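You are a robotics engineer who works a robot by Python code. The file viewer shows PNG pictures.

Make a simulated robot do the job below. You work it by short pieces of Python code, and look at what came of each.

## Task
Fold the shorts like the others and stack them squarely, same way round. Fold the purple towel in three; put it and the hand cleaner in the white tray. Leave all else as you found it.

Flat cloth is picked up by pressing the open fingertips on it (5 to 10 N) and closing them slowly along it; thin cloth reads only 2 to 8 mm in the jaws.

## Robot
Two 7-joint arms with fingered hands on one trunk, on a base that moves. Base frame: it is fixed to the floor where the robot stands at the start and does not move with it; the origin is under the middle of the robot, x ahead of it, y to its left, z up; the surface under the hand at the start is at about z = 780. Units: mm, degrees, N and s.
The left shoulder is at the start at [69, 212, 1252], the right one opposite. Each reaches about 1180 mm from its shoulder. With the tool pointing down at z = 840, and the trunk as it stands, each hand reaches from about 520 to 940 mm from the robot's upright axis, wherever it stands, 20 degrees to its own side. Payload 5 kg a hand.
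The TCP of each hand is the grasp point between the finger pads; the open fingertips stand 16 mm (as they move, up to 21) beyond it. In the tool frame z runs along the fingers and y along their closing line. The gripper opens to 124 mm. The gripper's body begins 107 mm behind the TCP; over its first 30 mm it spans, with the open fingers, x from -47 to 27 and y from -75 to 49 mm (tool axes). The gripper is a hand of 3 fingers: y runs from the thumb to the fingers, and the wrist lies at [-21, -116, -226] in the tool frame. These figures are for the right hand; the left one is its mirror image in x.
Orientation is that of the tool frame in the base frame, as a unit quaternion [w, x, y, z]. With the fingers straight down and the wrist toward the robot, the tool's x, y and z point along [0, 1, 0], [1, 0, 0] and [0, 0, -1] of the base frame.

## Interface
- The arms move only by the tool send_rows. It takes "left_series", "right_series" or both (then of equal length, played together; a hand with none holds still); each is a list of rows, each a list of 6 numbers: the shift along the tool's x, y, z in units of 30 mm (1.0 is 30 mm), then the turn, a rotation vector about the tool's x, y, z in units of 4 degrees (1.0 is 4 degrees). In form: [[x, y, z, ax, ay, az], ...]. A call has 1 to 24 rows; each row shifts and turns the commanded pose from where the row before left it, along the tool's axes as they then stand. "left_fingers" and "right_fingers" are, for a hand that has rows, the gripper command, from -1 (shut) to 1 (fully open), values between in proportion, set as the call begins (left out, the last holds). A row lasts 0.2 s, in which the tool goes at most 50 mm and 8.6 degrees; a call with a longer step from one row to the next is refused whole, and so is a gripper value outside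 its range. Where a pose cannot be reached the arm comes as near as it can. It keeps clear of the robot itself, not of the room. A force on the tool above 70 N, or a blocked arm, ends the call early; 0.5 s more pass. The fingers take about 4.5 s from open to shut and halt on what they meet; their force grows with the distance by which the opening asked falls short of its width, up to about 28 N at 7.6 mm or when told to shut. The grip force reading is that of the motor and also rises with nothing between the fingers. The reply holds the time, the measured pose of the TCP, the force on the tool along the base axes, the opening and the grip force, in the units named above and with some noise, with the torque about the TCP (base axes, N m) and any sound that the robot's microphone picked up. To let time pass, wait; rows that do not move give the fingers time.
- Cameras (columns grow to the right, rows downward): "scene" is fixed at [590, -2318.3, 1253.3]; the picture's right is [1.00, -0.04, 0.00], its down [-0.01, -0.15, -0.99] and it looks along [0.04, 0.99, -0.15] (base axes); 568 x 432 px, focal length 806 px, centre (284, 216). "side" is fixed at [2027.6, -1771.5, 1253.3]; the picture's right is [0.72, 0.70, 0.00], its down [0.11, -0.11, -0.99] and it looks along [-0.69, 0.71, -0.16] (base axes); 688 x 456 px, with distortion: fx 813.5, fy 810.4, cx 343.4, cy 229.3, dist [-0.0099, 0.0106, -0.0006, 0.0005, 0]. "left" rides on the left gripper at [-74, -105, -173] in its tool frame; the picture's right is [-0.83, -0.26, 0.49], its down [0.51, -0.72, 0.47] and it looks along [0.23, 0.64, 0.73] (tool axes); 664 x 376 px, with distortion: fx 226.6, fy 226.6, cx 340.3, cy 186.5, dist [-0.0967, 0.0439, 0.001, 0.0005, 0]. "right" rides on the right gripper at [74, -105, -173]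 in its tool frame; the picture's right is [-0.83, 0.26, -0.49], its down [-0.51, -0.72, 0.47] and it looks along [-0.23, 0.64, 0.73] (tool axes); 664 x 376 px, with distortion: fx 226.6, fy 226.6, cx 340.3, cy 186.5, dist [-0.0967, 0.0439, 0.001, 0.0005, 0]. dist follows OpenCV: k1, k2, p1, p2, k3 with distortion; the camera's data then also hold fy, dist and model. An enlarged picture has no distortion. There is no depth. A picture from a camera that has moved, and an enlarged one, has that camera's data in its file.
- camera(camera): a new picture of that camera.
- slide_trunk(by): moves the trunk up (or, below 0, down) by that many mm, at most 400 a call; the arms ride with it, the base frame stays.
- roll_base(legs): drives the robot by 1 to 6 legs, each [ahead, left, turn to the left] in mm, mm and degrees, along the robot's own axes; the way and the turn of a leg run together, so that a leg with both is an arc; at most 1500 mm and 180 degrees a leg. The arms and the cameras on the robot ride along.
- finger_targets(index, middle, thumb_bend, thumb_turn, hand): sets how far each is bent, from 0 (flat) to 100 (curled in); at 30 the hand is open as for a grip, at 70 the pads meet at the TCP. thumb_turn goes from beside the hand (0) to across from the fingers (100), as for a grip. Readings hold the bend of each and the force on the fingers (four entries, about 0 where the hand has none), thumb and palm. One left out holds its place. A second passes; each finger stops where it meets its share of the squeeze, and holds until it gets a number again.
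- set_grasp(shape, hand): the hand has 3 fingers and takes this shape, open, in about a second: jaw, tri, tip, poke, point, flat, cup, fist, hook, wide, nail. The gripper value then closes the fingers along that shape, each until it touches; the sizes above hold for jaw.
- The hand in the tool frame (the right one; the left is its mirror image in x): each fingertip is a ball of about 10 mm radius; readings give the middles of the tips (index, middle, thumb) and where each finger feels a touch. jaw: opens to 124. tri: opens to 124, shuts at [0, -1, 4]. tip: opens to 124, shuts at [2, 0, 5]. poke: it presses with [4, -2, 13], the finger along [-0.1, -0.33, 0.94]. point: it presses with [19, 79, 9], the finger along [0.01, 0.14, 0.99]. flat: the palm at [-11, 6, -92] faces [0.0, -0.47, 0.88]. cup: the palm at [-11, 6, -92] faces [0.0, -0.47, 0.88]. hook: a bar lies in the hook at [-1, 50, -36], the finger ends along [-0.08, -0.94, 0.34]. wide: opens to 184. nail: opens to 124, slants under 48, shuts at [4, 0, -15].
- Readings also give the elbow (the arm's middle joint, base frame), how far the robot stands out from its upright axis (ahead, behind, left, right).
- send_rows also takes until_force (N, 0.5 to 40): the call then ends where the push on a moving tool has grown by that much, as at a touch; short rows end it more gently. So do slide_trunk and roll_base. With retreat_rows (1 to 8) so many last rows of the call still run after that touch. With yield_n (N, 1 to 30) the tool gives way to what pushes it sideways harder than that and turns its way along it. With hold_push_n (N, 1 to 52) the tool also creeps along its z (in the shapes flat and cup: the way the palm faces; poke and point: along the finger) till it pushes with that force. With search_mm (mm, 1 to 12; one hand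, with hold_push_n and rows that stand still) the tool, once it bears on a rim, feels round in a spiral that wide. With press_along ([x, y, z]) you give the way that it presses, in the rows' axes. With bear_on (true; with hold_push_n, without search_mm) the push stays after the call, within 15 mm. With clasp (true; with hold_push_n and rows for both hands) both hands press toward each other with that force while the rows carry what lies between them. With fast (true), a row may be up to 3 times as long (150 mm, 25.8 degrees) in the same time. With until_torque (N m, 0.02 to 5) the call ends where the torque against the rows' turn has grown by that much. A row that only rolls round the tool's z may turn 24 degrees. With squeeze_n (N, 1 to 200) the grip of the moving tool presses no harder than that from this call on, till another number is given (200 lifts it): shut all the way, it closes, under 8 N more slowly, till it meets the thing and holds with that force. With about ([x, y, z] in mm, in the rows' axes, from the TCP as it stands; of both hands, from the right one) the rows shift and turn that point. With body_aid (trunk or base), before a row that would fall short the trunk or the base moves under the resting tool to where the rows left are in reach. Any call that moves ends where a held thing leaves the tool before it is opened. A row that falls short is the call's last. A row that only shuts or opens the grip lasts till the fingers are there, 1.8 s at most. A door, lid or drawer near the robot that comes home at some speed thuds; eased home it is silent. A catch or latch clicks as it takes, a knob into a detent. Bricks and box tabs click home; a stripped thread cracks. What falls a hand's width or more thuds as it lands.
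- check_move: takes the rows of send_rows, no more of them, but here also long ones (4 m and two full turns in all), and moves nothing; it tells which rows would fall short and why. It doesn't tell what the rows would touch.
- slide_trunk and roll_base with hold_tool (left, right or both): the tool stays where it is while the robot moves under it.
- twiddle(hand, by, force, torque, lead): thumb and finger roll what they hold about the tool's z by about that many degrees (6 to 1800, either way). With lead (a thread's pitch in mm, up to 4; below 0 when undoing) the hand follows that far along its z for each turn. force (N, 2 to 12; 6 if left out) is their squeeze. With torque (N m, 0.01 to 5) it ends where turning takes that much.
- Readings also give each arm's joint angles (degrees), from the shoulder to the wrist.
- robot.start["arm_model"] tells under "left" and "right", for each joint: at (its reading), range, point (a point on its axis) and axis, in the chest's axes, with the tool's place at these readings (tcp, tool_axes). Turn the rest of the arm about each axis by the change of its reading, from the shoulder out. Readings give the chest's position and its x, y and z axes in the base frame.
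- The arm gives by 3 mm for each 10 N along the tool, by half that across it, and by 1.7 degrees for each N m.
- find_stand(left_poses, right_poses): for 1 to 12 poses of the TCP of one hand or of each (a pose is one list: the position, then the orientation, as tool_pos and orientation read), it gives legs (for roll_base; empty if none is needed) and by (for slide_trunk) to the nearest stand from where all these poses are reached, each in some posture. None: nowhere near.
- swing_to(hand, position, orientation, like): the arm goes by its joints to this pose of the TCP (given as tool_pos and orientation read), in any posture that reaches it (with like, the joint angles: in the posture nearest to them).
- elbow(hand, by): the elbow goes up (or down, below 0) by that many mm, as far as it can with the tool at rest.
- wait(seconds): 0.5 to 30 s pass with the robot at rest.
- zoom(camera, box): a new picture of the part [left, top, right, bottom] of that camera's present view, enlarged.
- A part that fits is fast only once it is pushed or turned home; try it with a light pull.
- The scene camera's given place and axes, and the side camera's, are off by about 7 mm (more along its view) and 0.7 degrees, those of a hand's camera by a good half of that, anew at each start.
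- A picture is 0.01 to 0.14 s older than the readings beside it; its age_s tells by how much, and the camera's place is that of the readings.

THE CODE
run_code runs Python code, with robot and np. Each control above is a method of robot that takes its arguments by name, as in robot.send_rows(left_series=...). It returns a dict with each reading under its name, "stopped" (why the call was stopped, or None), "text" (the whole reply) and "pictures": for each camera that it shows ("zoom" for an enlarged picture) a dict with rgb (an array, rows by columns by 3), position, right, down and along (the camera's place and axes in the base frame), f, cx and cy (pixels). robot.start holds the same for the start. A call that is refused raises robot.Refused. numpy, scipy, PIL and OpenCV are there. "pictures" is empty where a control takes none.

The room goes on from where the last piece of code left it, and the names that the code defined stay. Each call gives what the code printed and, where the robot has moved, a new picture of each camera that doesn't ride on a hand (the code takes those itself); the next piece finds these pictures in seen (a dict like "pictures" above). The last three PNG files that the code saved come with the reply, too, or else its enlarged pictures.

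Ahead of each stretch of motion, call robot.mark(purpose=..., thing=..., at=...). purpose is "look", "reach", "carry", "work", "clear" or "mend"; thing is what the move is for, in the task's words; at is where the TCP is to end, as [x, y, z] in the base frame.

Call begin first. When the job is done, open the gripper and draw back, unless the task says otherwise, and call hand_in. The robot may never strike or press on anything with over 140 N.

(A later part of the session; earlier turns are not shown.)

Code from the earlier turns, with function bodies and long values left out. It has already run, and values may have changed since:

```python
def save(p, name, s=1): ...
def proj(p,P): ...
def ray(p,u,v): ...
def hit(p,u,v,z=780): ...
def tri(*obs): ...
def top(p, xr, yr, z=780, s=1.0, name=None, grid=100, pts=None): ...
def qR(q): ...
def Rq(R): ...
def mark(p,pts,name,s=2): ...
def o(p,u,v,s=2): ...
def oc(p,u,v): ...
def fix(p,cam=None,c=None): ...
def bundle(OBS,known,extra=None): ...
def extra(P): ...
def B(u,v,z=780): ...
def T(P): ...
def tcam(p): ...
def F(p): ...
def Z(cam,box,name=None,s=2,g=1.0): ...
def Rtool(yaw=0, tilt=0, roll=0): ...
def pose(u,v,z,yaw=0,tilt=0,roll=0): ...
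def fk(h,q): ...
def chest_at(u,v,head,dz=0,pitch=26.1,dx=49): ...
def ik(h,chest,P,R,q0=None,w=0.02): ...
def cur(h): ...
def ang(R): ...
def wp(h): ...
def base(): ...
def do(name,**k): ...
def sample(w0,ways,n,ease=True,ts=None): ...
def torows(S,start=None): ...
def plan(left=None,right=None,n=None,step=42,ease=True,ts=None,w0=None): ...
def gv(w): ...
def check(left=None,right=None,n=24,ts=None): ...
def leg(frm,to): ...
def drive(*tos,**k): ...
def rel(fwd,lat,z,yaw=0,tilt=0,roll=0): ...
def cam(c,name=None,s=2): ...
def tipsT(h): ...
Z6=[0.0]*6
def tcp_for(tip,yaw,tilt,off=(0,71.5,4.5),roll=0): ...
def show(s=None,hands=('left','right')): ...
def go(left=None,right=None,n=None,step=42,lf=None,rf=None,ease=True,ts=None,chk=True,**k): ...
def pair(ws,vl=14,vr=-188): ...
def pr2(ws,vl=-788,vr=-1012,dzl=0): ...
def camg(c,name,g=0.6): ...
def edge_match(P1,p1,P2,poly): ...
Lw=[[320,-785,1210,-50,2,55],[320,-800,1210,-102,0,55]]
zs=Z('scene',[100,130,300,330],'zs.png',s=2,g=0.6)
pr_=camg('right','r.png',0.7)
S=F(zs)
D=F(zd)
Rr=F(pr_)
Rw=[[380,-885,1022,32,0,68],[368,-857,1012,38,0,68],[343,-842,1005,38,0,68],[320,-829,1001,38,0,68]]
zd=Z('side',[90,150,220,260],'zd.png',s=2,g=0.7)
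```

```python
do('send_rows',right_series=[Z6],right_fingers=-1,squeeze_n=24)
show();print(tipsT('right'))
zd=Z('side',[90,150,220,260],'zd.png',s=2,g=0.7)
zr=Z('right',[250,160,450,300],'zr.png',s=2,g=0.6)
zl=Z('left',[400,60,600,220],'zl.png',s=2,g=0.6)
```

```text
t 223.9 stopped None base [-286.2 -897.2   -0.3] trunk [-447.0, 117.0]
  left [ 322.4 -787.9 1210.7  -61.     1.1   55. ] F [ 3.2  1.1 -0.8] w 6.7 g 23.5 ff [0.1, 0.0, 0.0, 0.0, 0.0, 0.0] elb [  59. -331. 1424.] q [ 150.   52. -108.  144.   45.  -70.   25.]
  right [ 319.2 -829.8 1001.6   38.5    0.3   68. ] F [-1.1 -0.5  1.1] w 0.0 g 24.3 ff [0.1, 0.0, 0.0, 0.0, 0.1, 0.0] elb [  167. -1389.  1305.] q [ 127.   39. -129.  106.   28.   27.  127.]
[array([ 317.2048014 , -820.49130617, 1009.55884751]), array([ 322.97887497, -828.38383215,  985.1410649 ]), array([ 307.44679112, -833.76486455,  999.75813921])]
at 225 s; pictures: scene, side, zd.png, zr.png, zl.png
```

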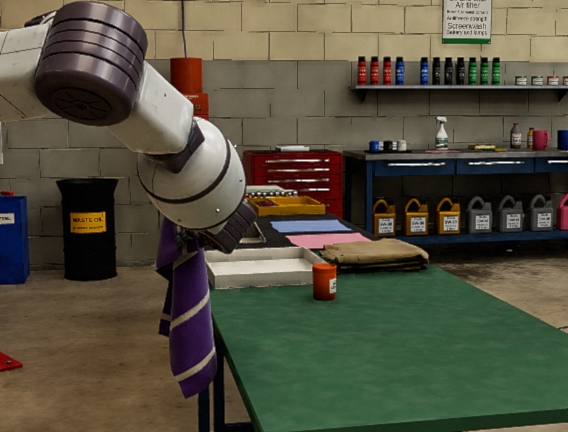

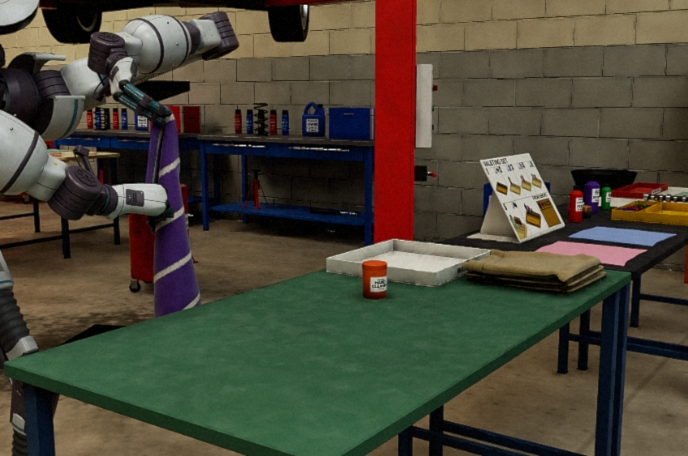

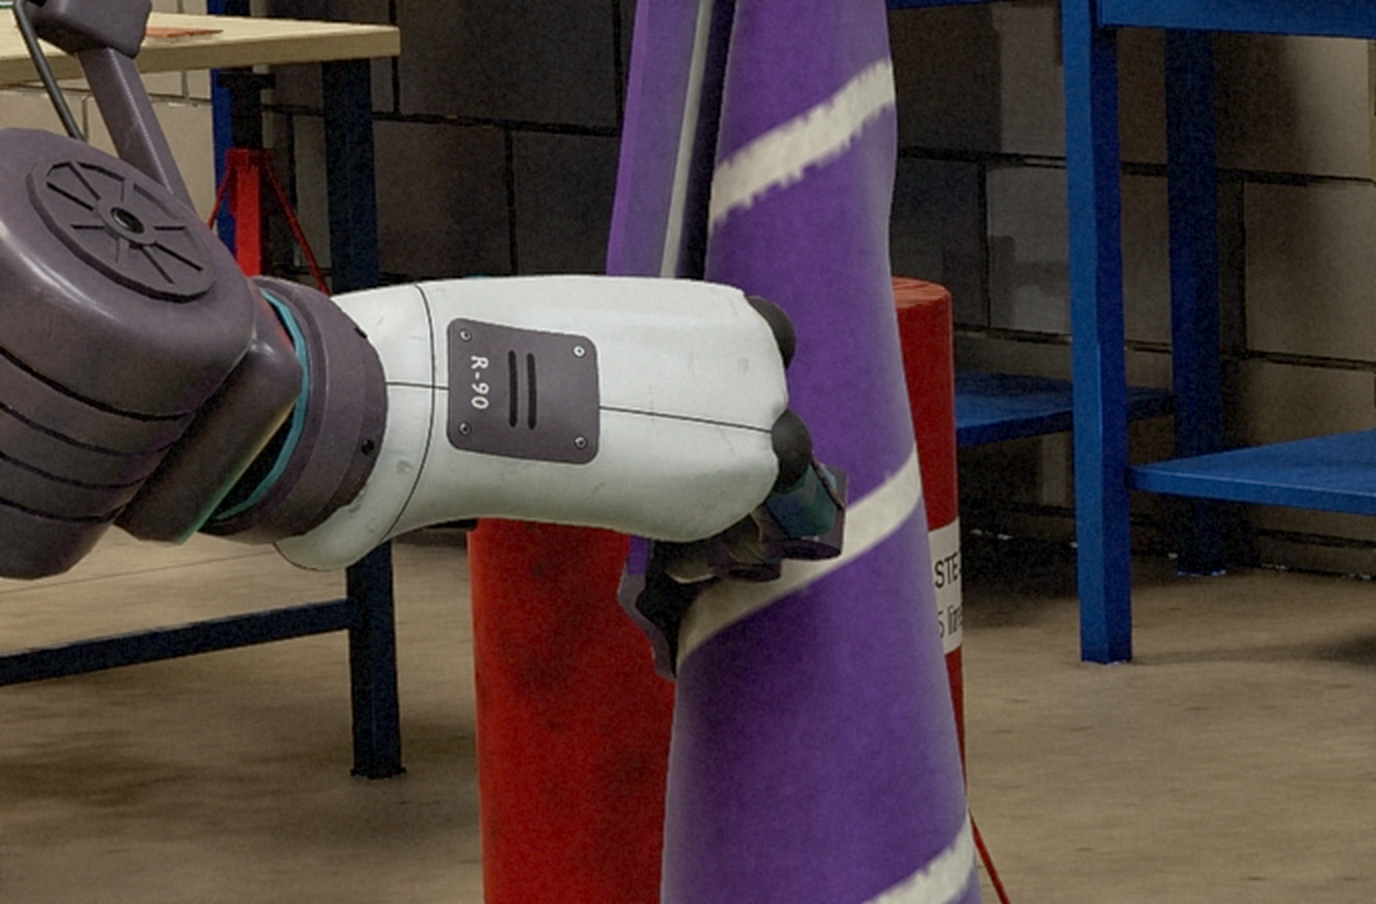

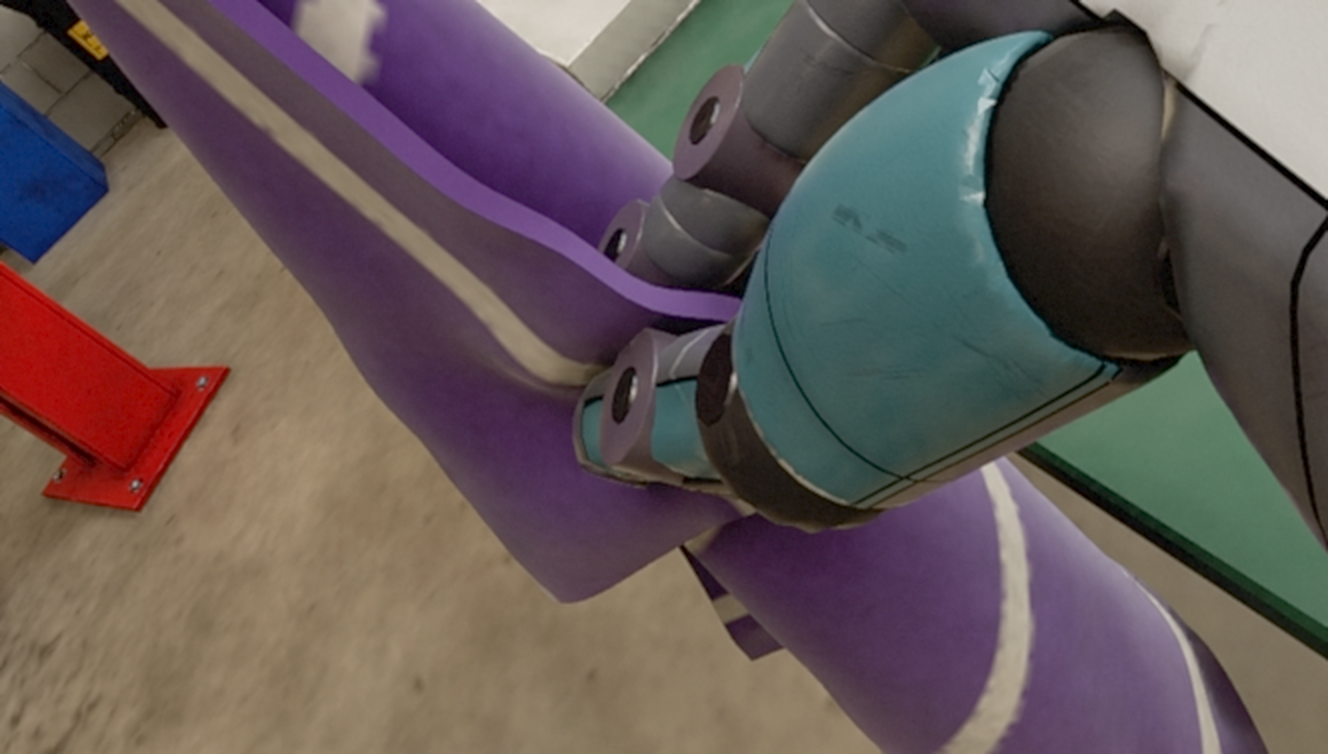

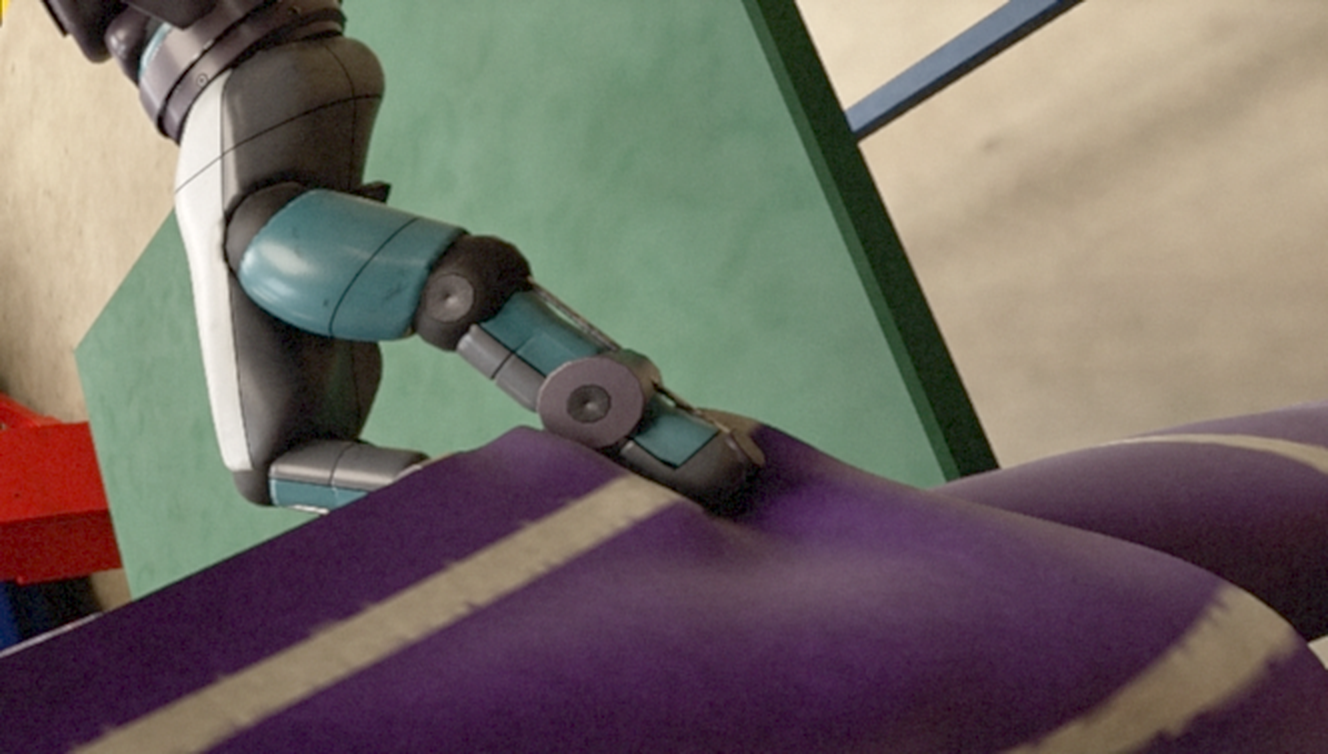

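```python
Lw=[[335,-790,1205,-32,4,40],[337,-793,1192,-10,8,16],[335,-795,1178,0,12,0]]
Rw=[[325,-922,1055,20,4,48],[333,-988,1130,6,8,20],[335,-1004,1178,0,12,0]]
r=str(check(left=Lw,right=Rw)); print(r)
assert r.startswith('every row')
robot.mark(purpose='work',thing='purple towel',at=list(B(335,-900,1178)))
go(left=Lw,right=Rw,n=18)
zd=Z('side',[0,70,330,400],'zd.png',s=2,g=0.7)
pl=camg('left','l.png',0.7);pr_=camg('right','r.png',0.7)
```

```text
every row is in reach
left fingertips at the last pose, as now bent (base frame): [[482.0, -731.0, 1176.0], [477.0, -709.0, 1177.0], [460.0, -728.0, 1175.0]]
right fingertips at the last pose, as now bent (base frame): [[507.0, -921.0, 1174.0], [511.0, -944.0, 1174.0], [494.0, -933.0, 1171.0]]
t 230.8 stopped None base [-286.2 -897.2   -0.3] trunk [-447.0, 117.0]
  left [ 334.7 -795.1 1178.4   -0.1   12.1    0.1] F [1.  0.  0.1] w 6.4 g 24.1 ff [0.0, 0.0, 0.0, 0.0, 0.0, 0.1] elb [  89. -340. 1385.] q [140.  51. -98. 135.  60. -83.  88.]
  right [  334.4 -1003.9  1177.4     0.     12.3     0.1] F [-0.3  0.1 -0.2] w 0.0 g 24.0 ff [0.1, 0.0, 0.1, 0.1, 0.0, 0.0] elb [   34. -1421.  1518.] q [ 165.   44. -126.  135.   62.  -65.   97.]
at 233 s; pictures: scene, side, zd.png, l.png, r.png
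```

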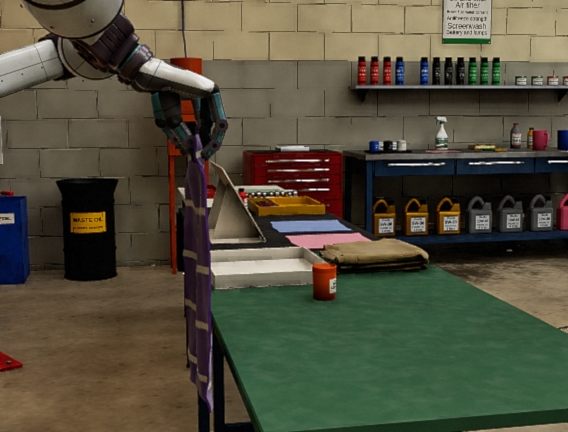

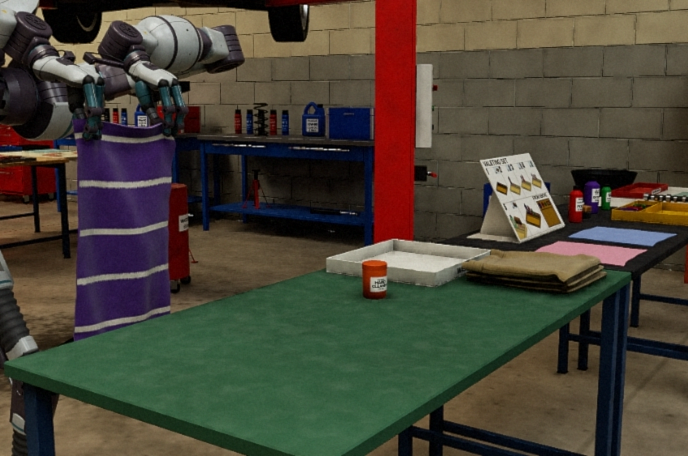

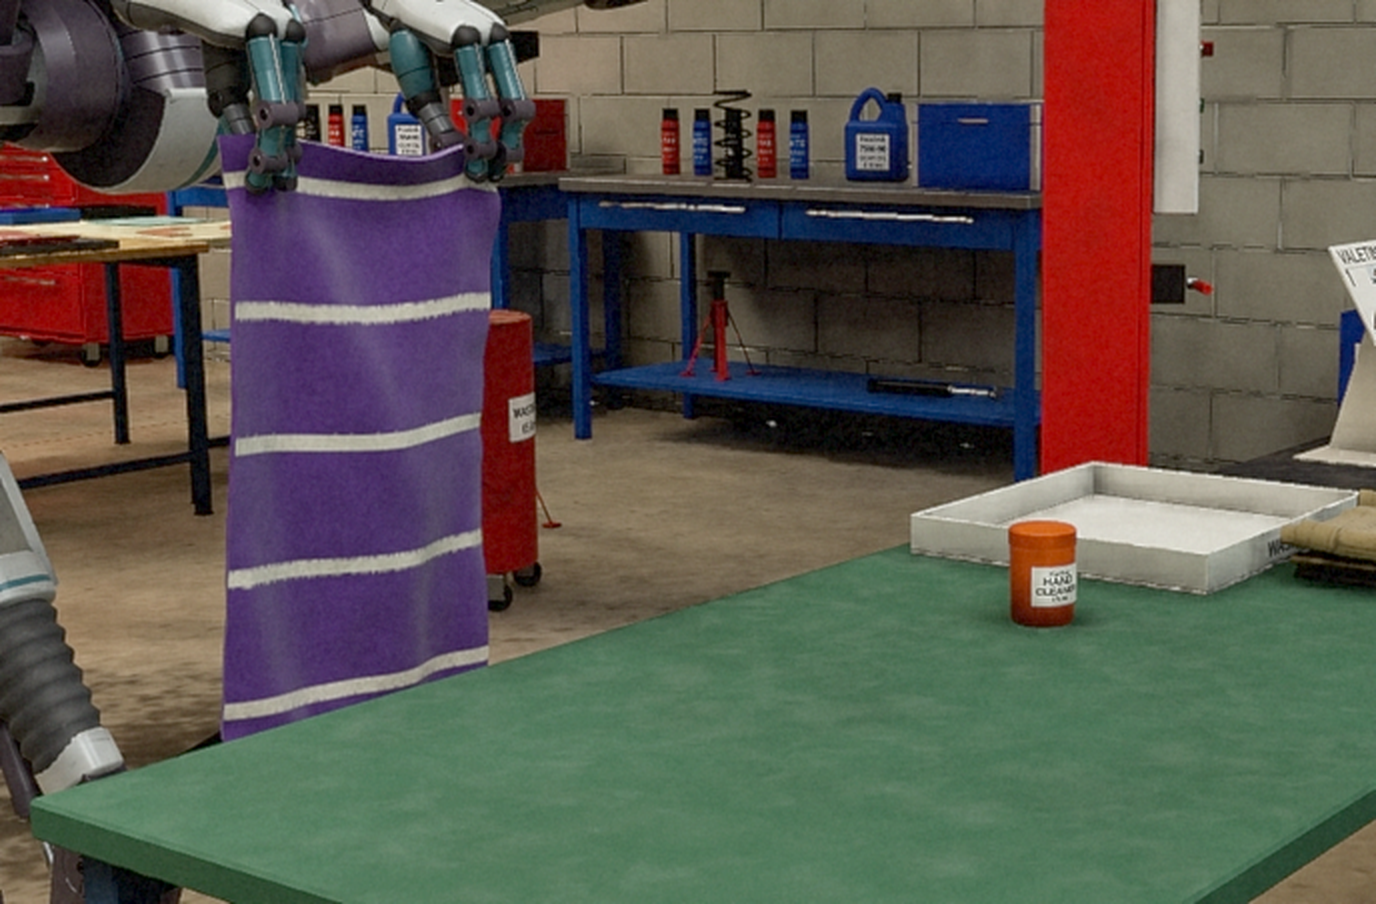

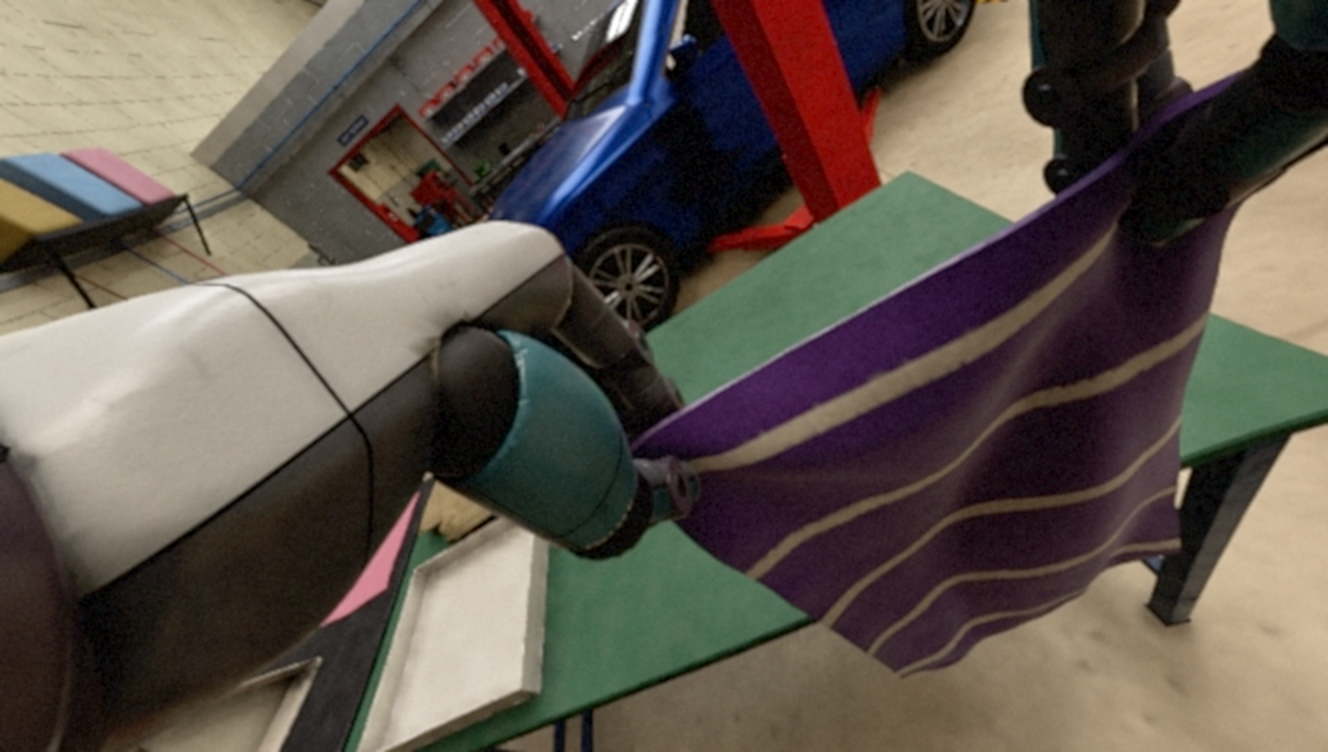

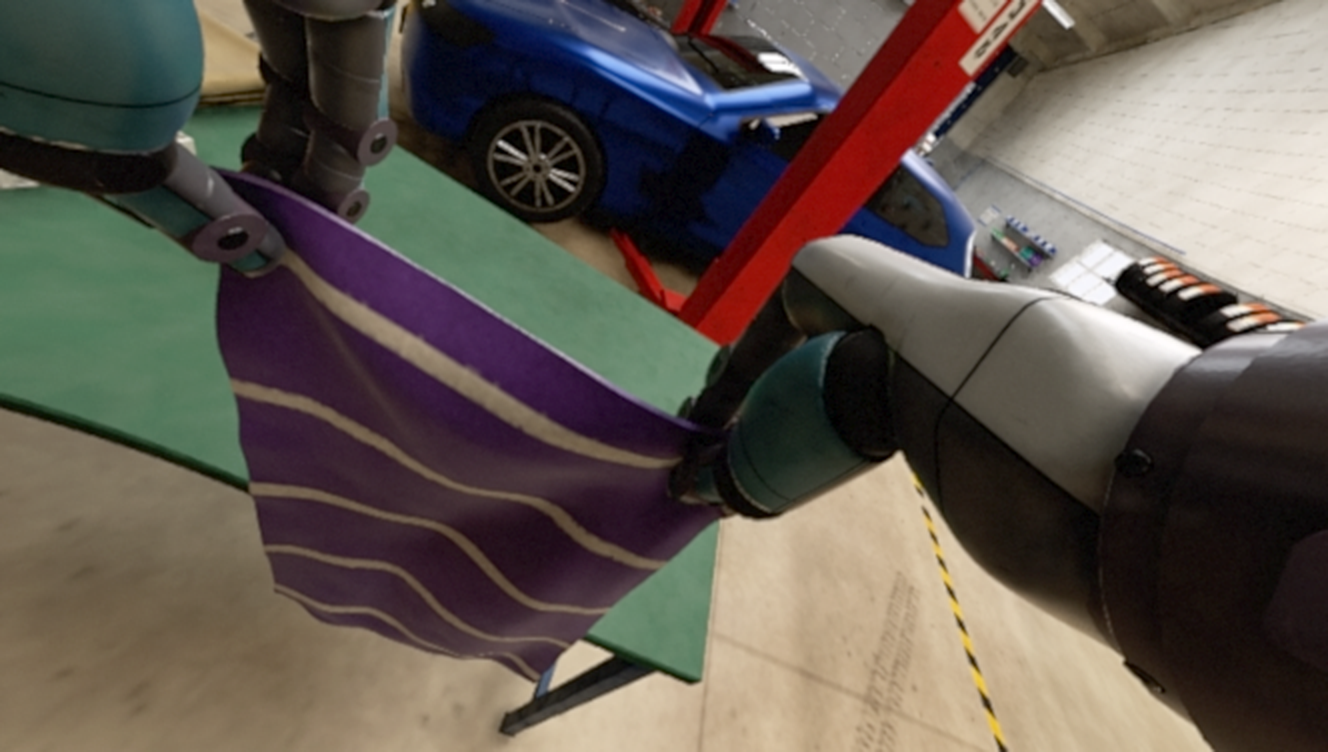

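```python
D=F(zd);L=F(pl);Rr=F(pr_)
for nm,d,l,r in [('L2',(490,300),(750,577),(232,386)),('L3',(480,420),(826,625),(250,488)),('L4',(481,537),(868,655),(265,548)),('L5',(488,653),(897,672),(275,588)),
 ('R2',(236,312),(1205,323),(660,565)),('R3',(236,447),(1180,422),(608,611)),('R4',(229,580),(1177,488),(567,645)),('R5',(224,712),(1180,541),(540,677))]:
    X,e=tri((D,d[0]/2,d[1]/2),(L,l[0]/2,l[1]/2),(Rr,r[0]/2,r[1]/2)); print(nm,np.round(X),e)
print('table edge',[np.round(hit(Rr,x/2,y/2,780)) for x,y in [(100,428),(640,652),(700,672)]],[np.round(hit(L,x/2,y/2,780)) for x,y in [(700,650),(1250,425)]])
zs=Z('scene',[130,300,290,432],'zs.png',s=2,g=0.6)
zs2=Z('scene',[130,80,290,200],'zs2.png',s=2,g=0.6)
zd2=Z('side',[60,100,200,200],'zd.png',s=2,g=0.7)
```

```text
L2 [ 331. -778. 1064.] [5.4, 2.5, 5.3]
L3 [ 324. -789.  964.] [5.3, 2.8, 4.4]
L4 [ 323. -793.  865.] [5.8, 4.2, 6.0]
L5 [ 327. -796.  765.] [7.8, 4.2, 7.0]
R2 [  337. -1041.  1081.] [5.1, 1.3, 5.9]
R3 [  340. -1049.   982.] [4.4, 2.8, 7.0]
R4 [  339. -1058.   883.] [1.9, 2.2, 4.1]
R5 [  334. -1067.   783.] [3.6, 2.4, 6.0]
table edge [array([ 395., -599.,  780.]), array([  393., -1182.,   780.]), array([  397., -1271.,   780.])] [array([ 411., -588.,  780.]), array([  402., -1183.,   780.])]
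at 233 s; pictures: zs.png, zs2.png, zd.png
```

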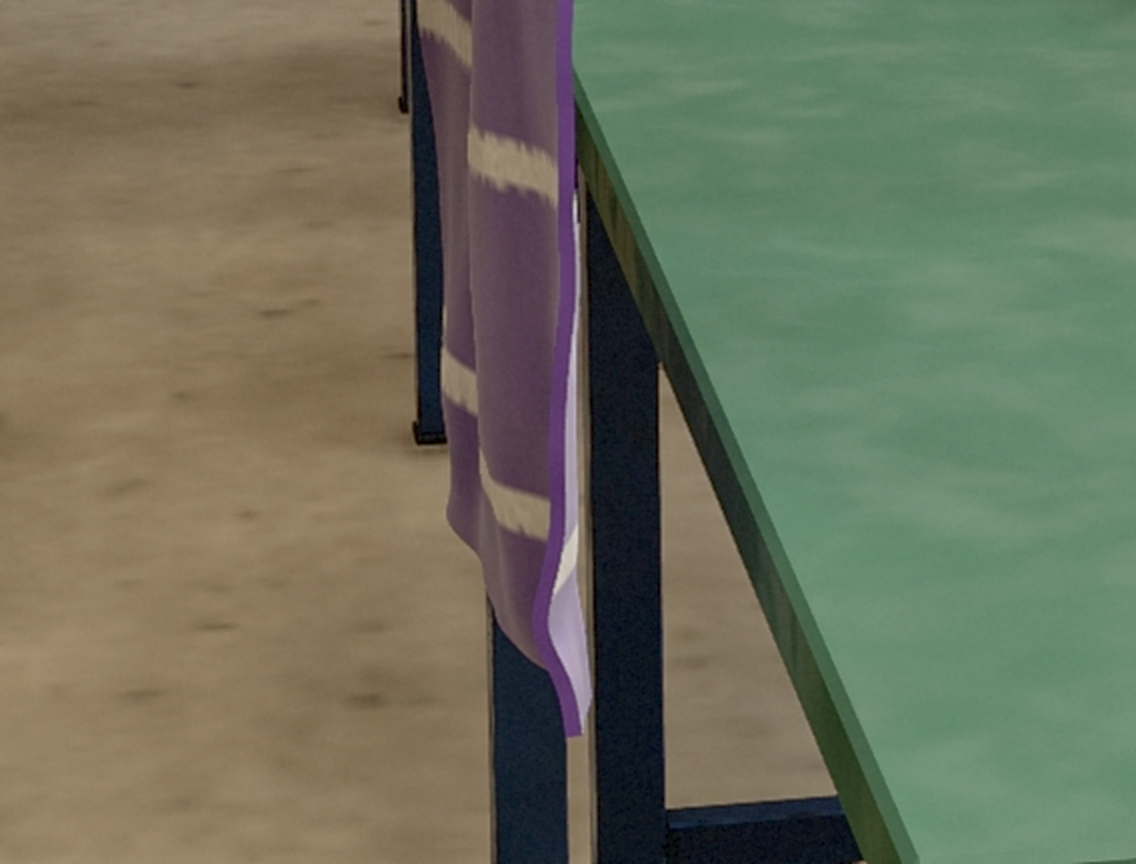

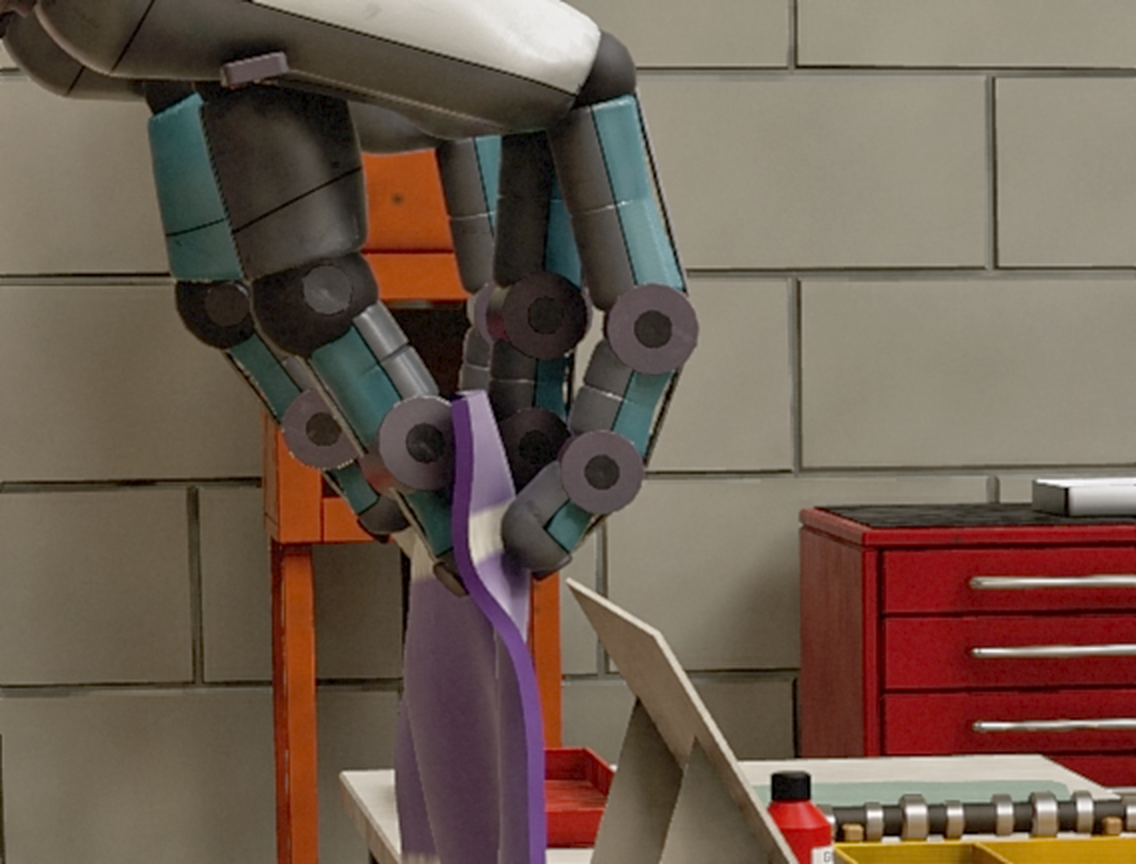

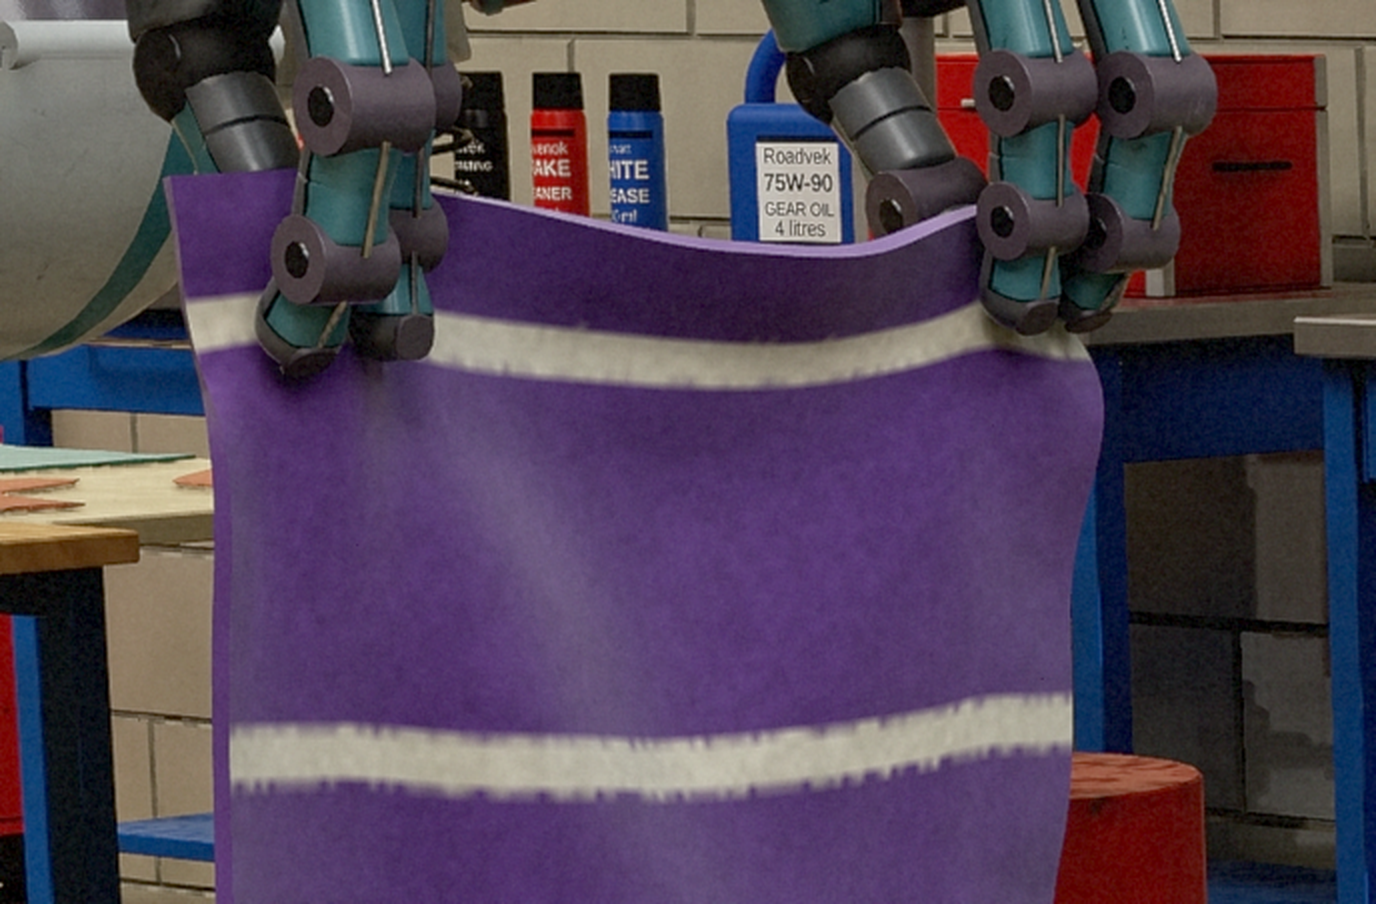

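```python
mid=[(420,1183,8,(0,8)),(505,1152,4,(2,8)),(570,1082,4,(4,7)),(655,982,6,(5,7)),(712,908,10,(5,7))]
Lw=[[u+d[0],-793,z+d[1],0,t,0] for u,z,t,d in mid]
Rw=[[u-d[0],-1005,z-d[1],0,t,0] for u,z,t,d in mid]
r=str(check(left=Lw,right=Rw)); print(r)
assert r.startswith('every row')
robot.mark(purpose='work',thing='purple towel',at=list(B(712,-900,908)))
go(left=Lw,right=Rw,n=22)
zd=Z('side',[40,200,380,420],'zd.png',s=2,g=0.7)
zs=Z('scene',[170,220,400,420],'zs.png',s=2,g=0.7)
pl=camg('left',None,0.7);pr_=camg('right','r.png',0.7)
```

```text
every row is in reach
left fingertips at the last pose, as now bent (base frame): [[858.0, -663.0, 912.0], [851.0, -641.0, 913.0], [835.0, -659.0, 912.0]]
right fingertips at the last pose, as now bent (base frame): [[873.0, -858.0, 895.0], [878.0, -882.0, 896.0], [860.0, -871.0, 894.0]]
t 238.1 stopped None base [-286.2 -897.2   -0.3] trunk [-447.0, 117.0]
  left [ 717.  -793.6  915.3    0.1   10.    -0.5] F [ 0.8 -0.7  0.2] w 6.4 g 23.9 ff [0.0, 0.0, 0.0, 0.0, 0.0, 0.1] elb [ 228. -504. 1229.] q [ 114.   27. -104.   70.   50.  -46.   67.]
  right [  705.9 -1006.1   899.6     0.1     9.5    -0.1] F [0.  0.7 0.2] w 0.0 g 23.8 ff [0.1, 0.1, 0.0, 0.0, 0.0, 0.1] elb [  230. -1280.  1267.] q [ 120.   24. -117.   71.   53.  -41.   74.]
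Traceback (most recent call last):
  File "code88", line 10, in <module>
    pl=camg('left',None,0.7);pr_=camg('right','r.png',0.7)
  File "code65", line 6, in camg
    p=cam(c); q=dict(p); q['rgb']=(255*(p['rgb']/255.)**g).astype(np.uint8); save(q,name,2); return p
                                                                             ~~~~^^^^^^^^^^
  File "code1", line 9, in save
    im.save(name)
    ~~~~~~~^^^^^^
ValueError: unknown file extension:
at 239 s; pictures: scene, side, zd.png, zs.png
```

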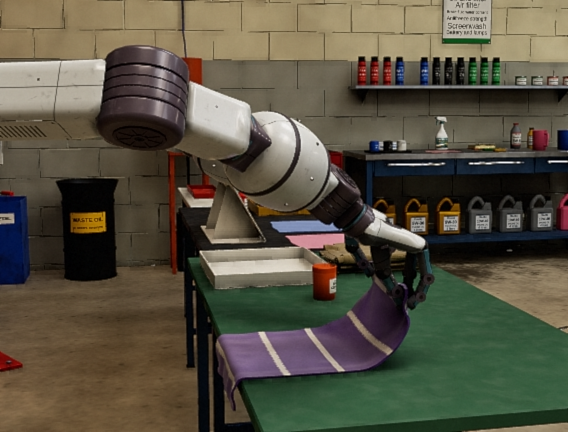

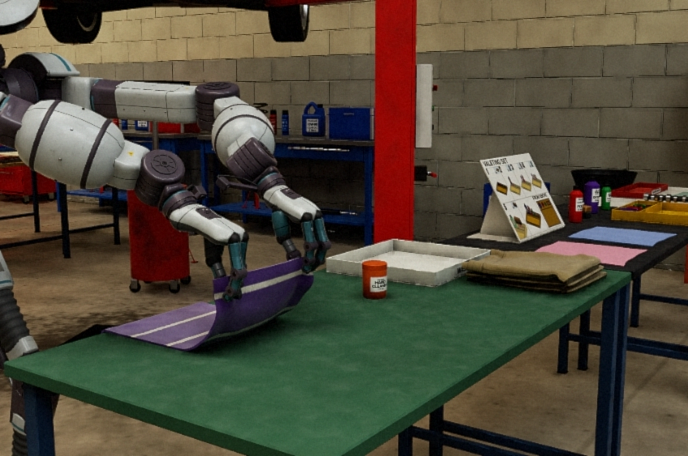

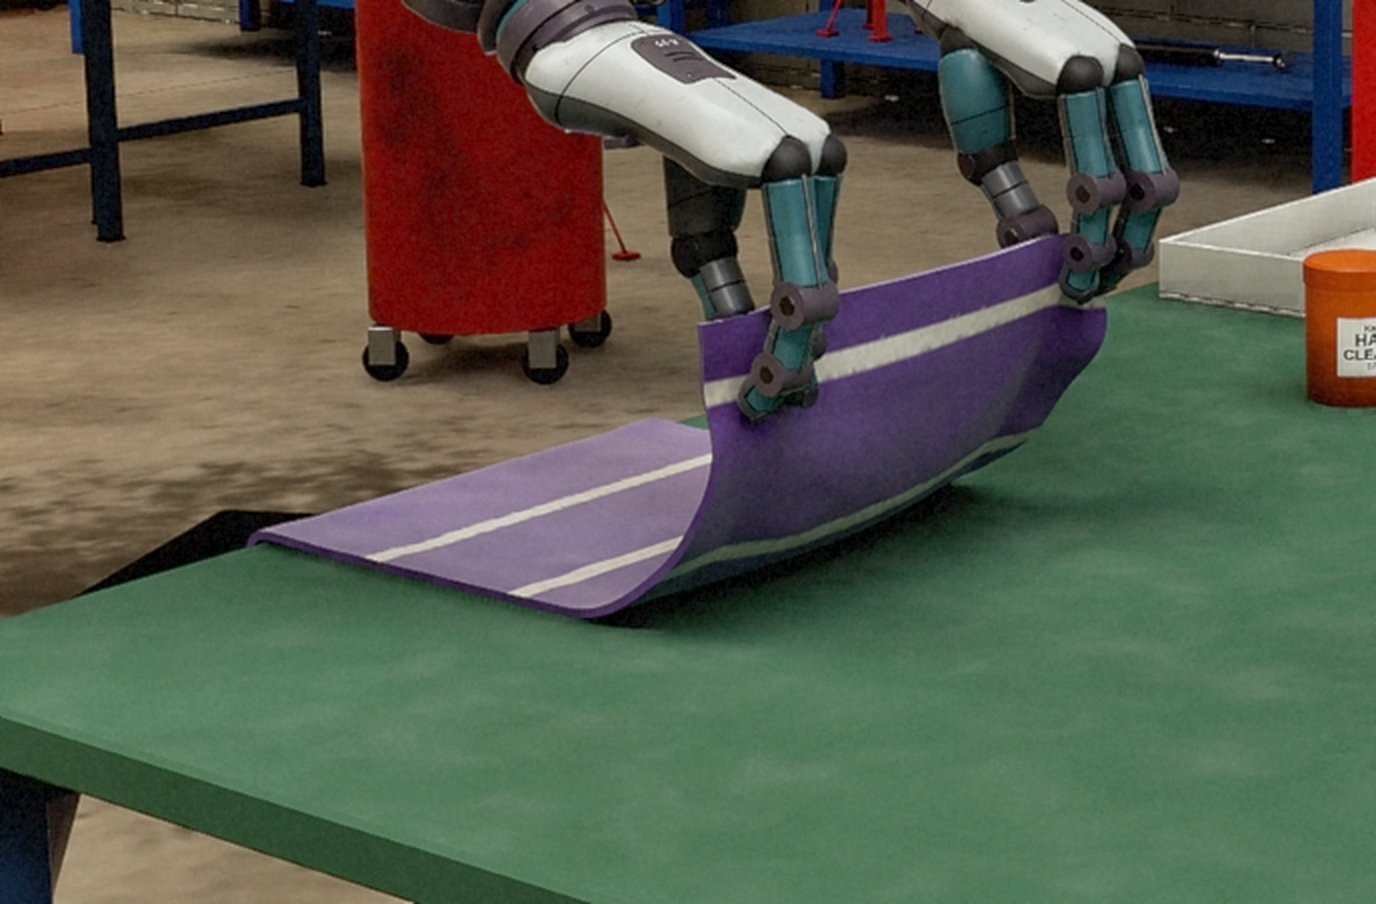

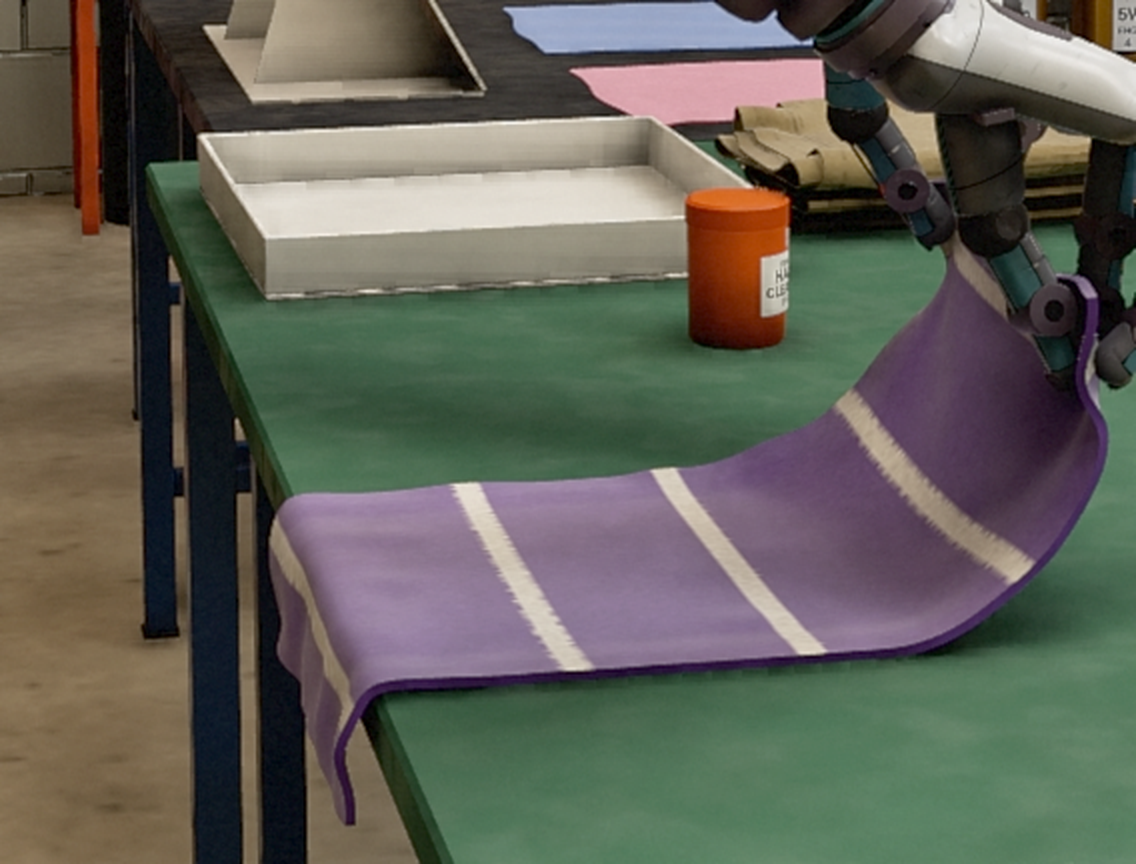

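```python
S=F(zs);D=F(zd)
for nm,p in [('R4',(578,669)),('R3',(811,653)),('L4',(467,484)),('L3',(666,469))]:
    print(nm,np.round(hit(S,p[0]/2,p[1]/2,784.5)))
for nm,p in [('R4',(375,559)),('R3',(516,595))]:
    print(nm,np.round(hit(D,p[0]/2,p[1]/2,784.5)))
print(tri((S,578/2,669/2),(D,375/2,559/2)),tri((S,811/2,653/2),(D,516/2,595/2)))
def hitv(P,x,y,v):
    a=hit(P,x,y,700);b=hit(P,x,y,800);t=(v-a[1])/(b[1]-a[1]);return a+(b-a)*t
for p in [(348,824),(341,760),(352,722),(385,688),(378,700)]: print(p,np.round(hitv(S,p[0]/2,p[1]/2,-1050)))
for p in [(282,660),(272,540),(300,496)]: print(p,np.round(hitv(S,p[0]/2,p[1]/2,-775)))
print('edge',[np.round(hit(S,x/2,y/2,780)) for x,y in [(385,697),(455,862),(290,492),(149,165)]])
pl=camg('left','l.png',0.7);pr_=camg('right','r.png',0.7)
top(F(pr_),(330,760),(-1130,-700),z=784,s=2,grid=50,name='t.png')
```

```text
R4 [  478. -1035.   784.]
R3 [  577. -1037.   784.]
L4 [ 483. -756.  784.]
L3 [ 585. -751.  784.]
R4 [  474. -1034.   784.]
R3 [  574. -1037.   784.]
(array([  477.14305545, -1036.97525817,   785.52561609]), [0.3, 0.3]) (array([  576.02283361, -1039.04079276,   785.36110941]), [0.0, 0.0])
(348, 824) [  379. -1050.   732.]
(341, 760) [  377. -1050.   759.]
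(352, 722) [  381. -1050.   775.]
(385, 688) [  395. -1050.   788.]
(378, 700) [  392. -1050.   783.]
(282, 660) [ 389. -775.  709.]
(272, 540) [ 385. -775.  769.]
(300, 496) [ 399. -775.  789.]
edge [array([  397., -1039.,   780.]), array([  393., -1216.,   780.]), array([ 399., -735.,  780.]), array([414., 142., 780.])]
at 239 s; pictures: l.png, r.png, t.png
```

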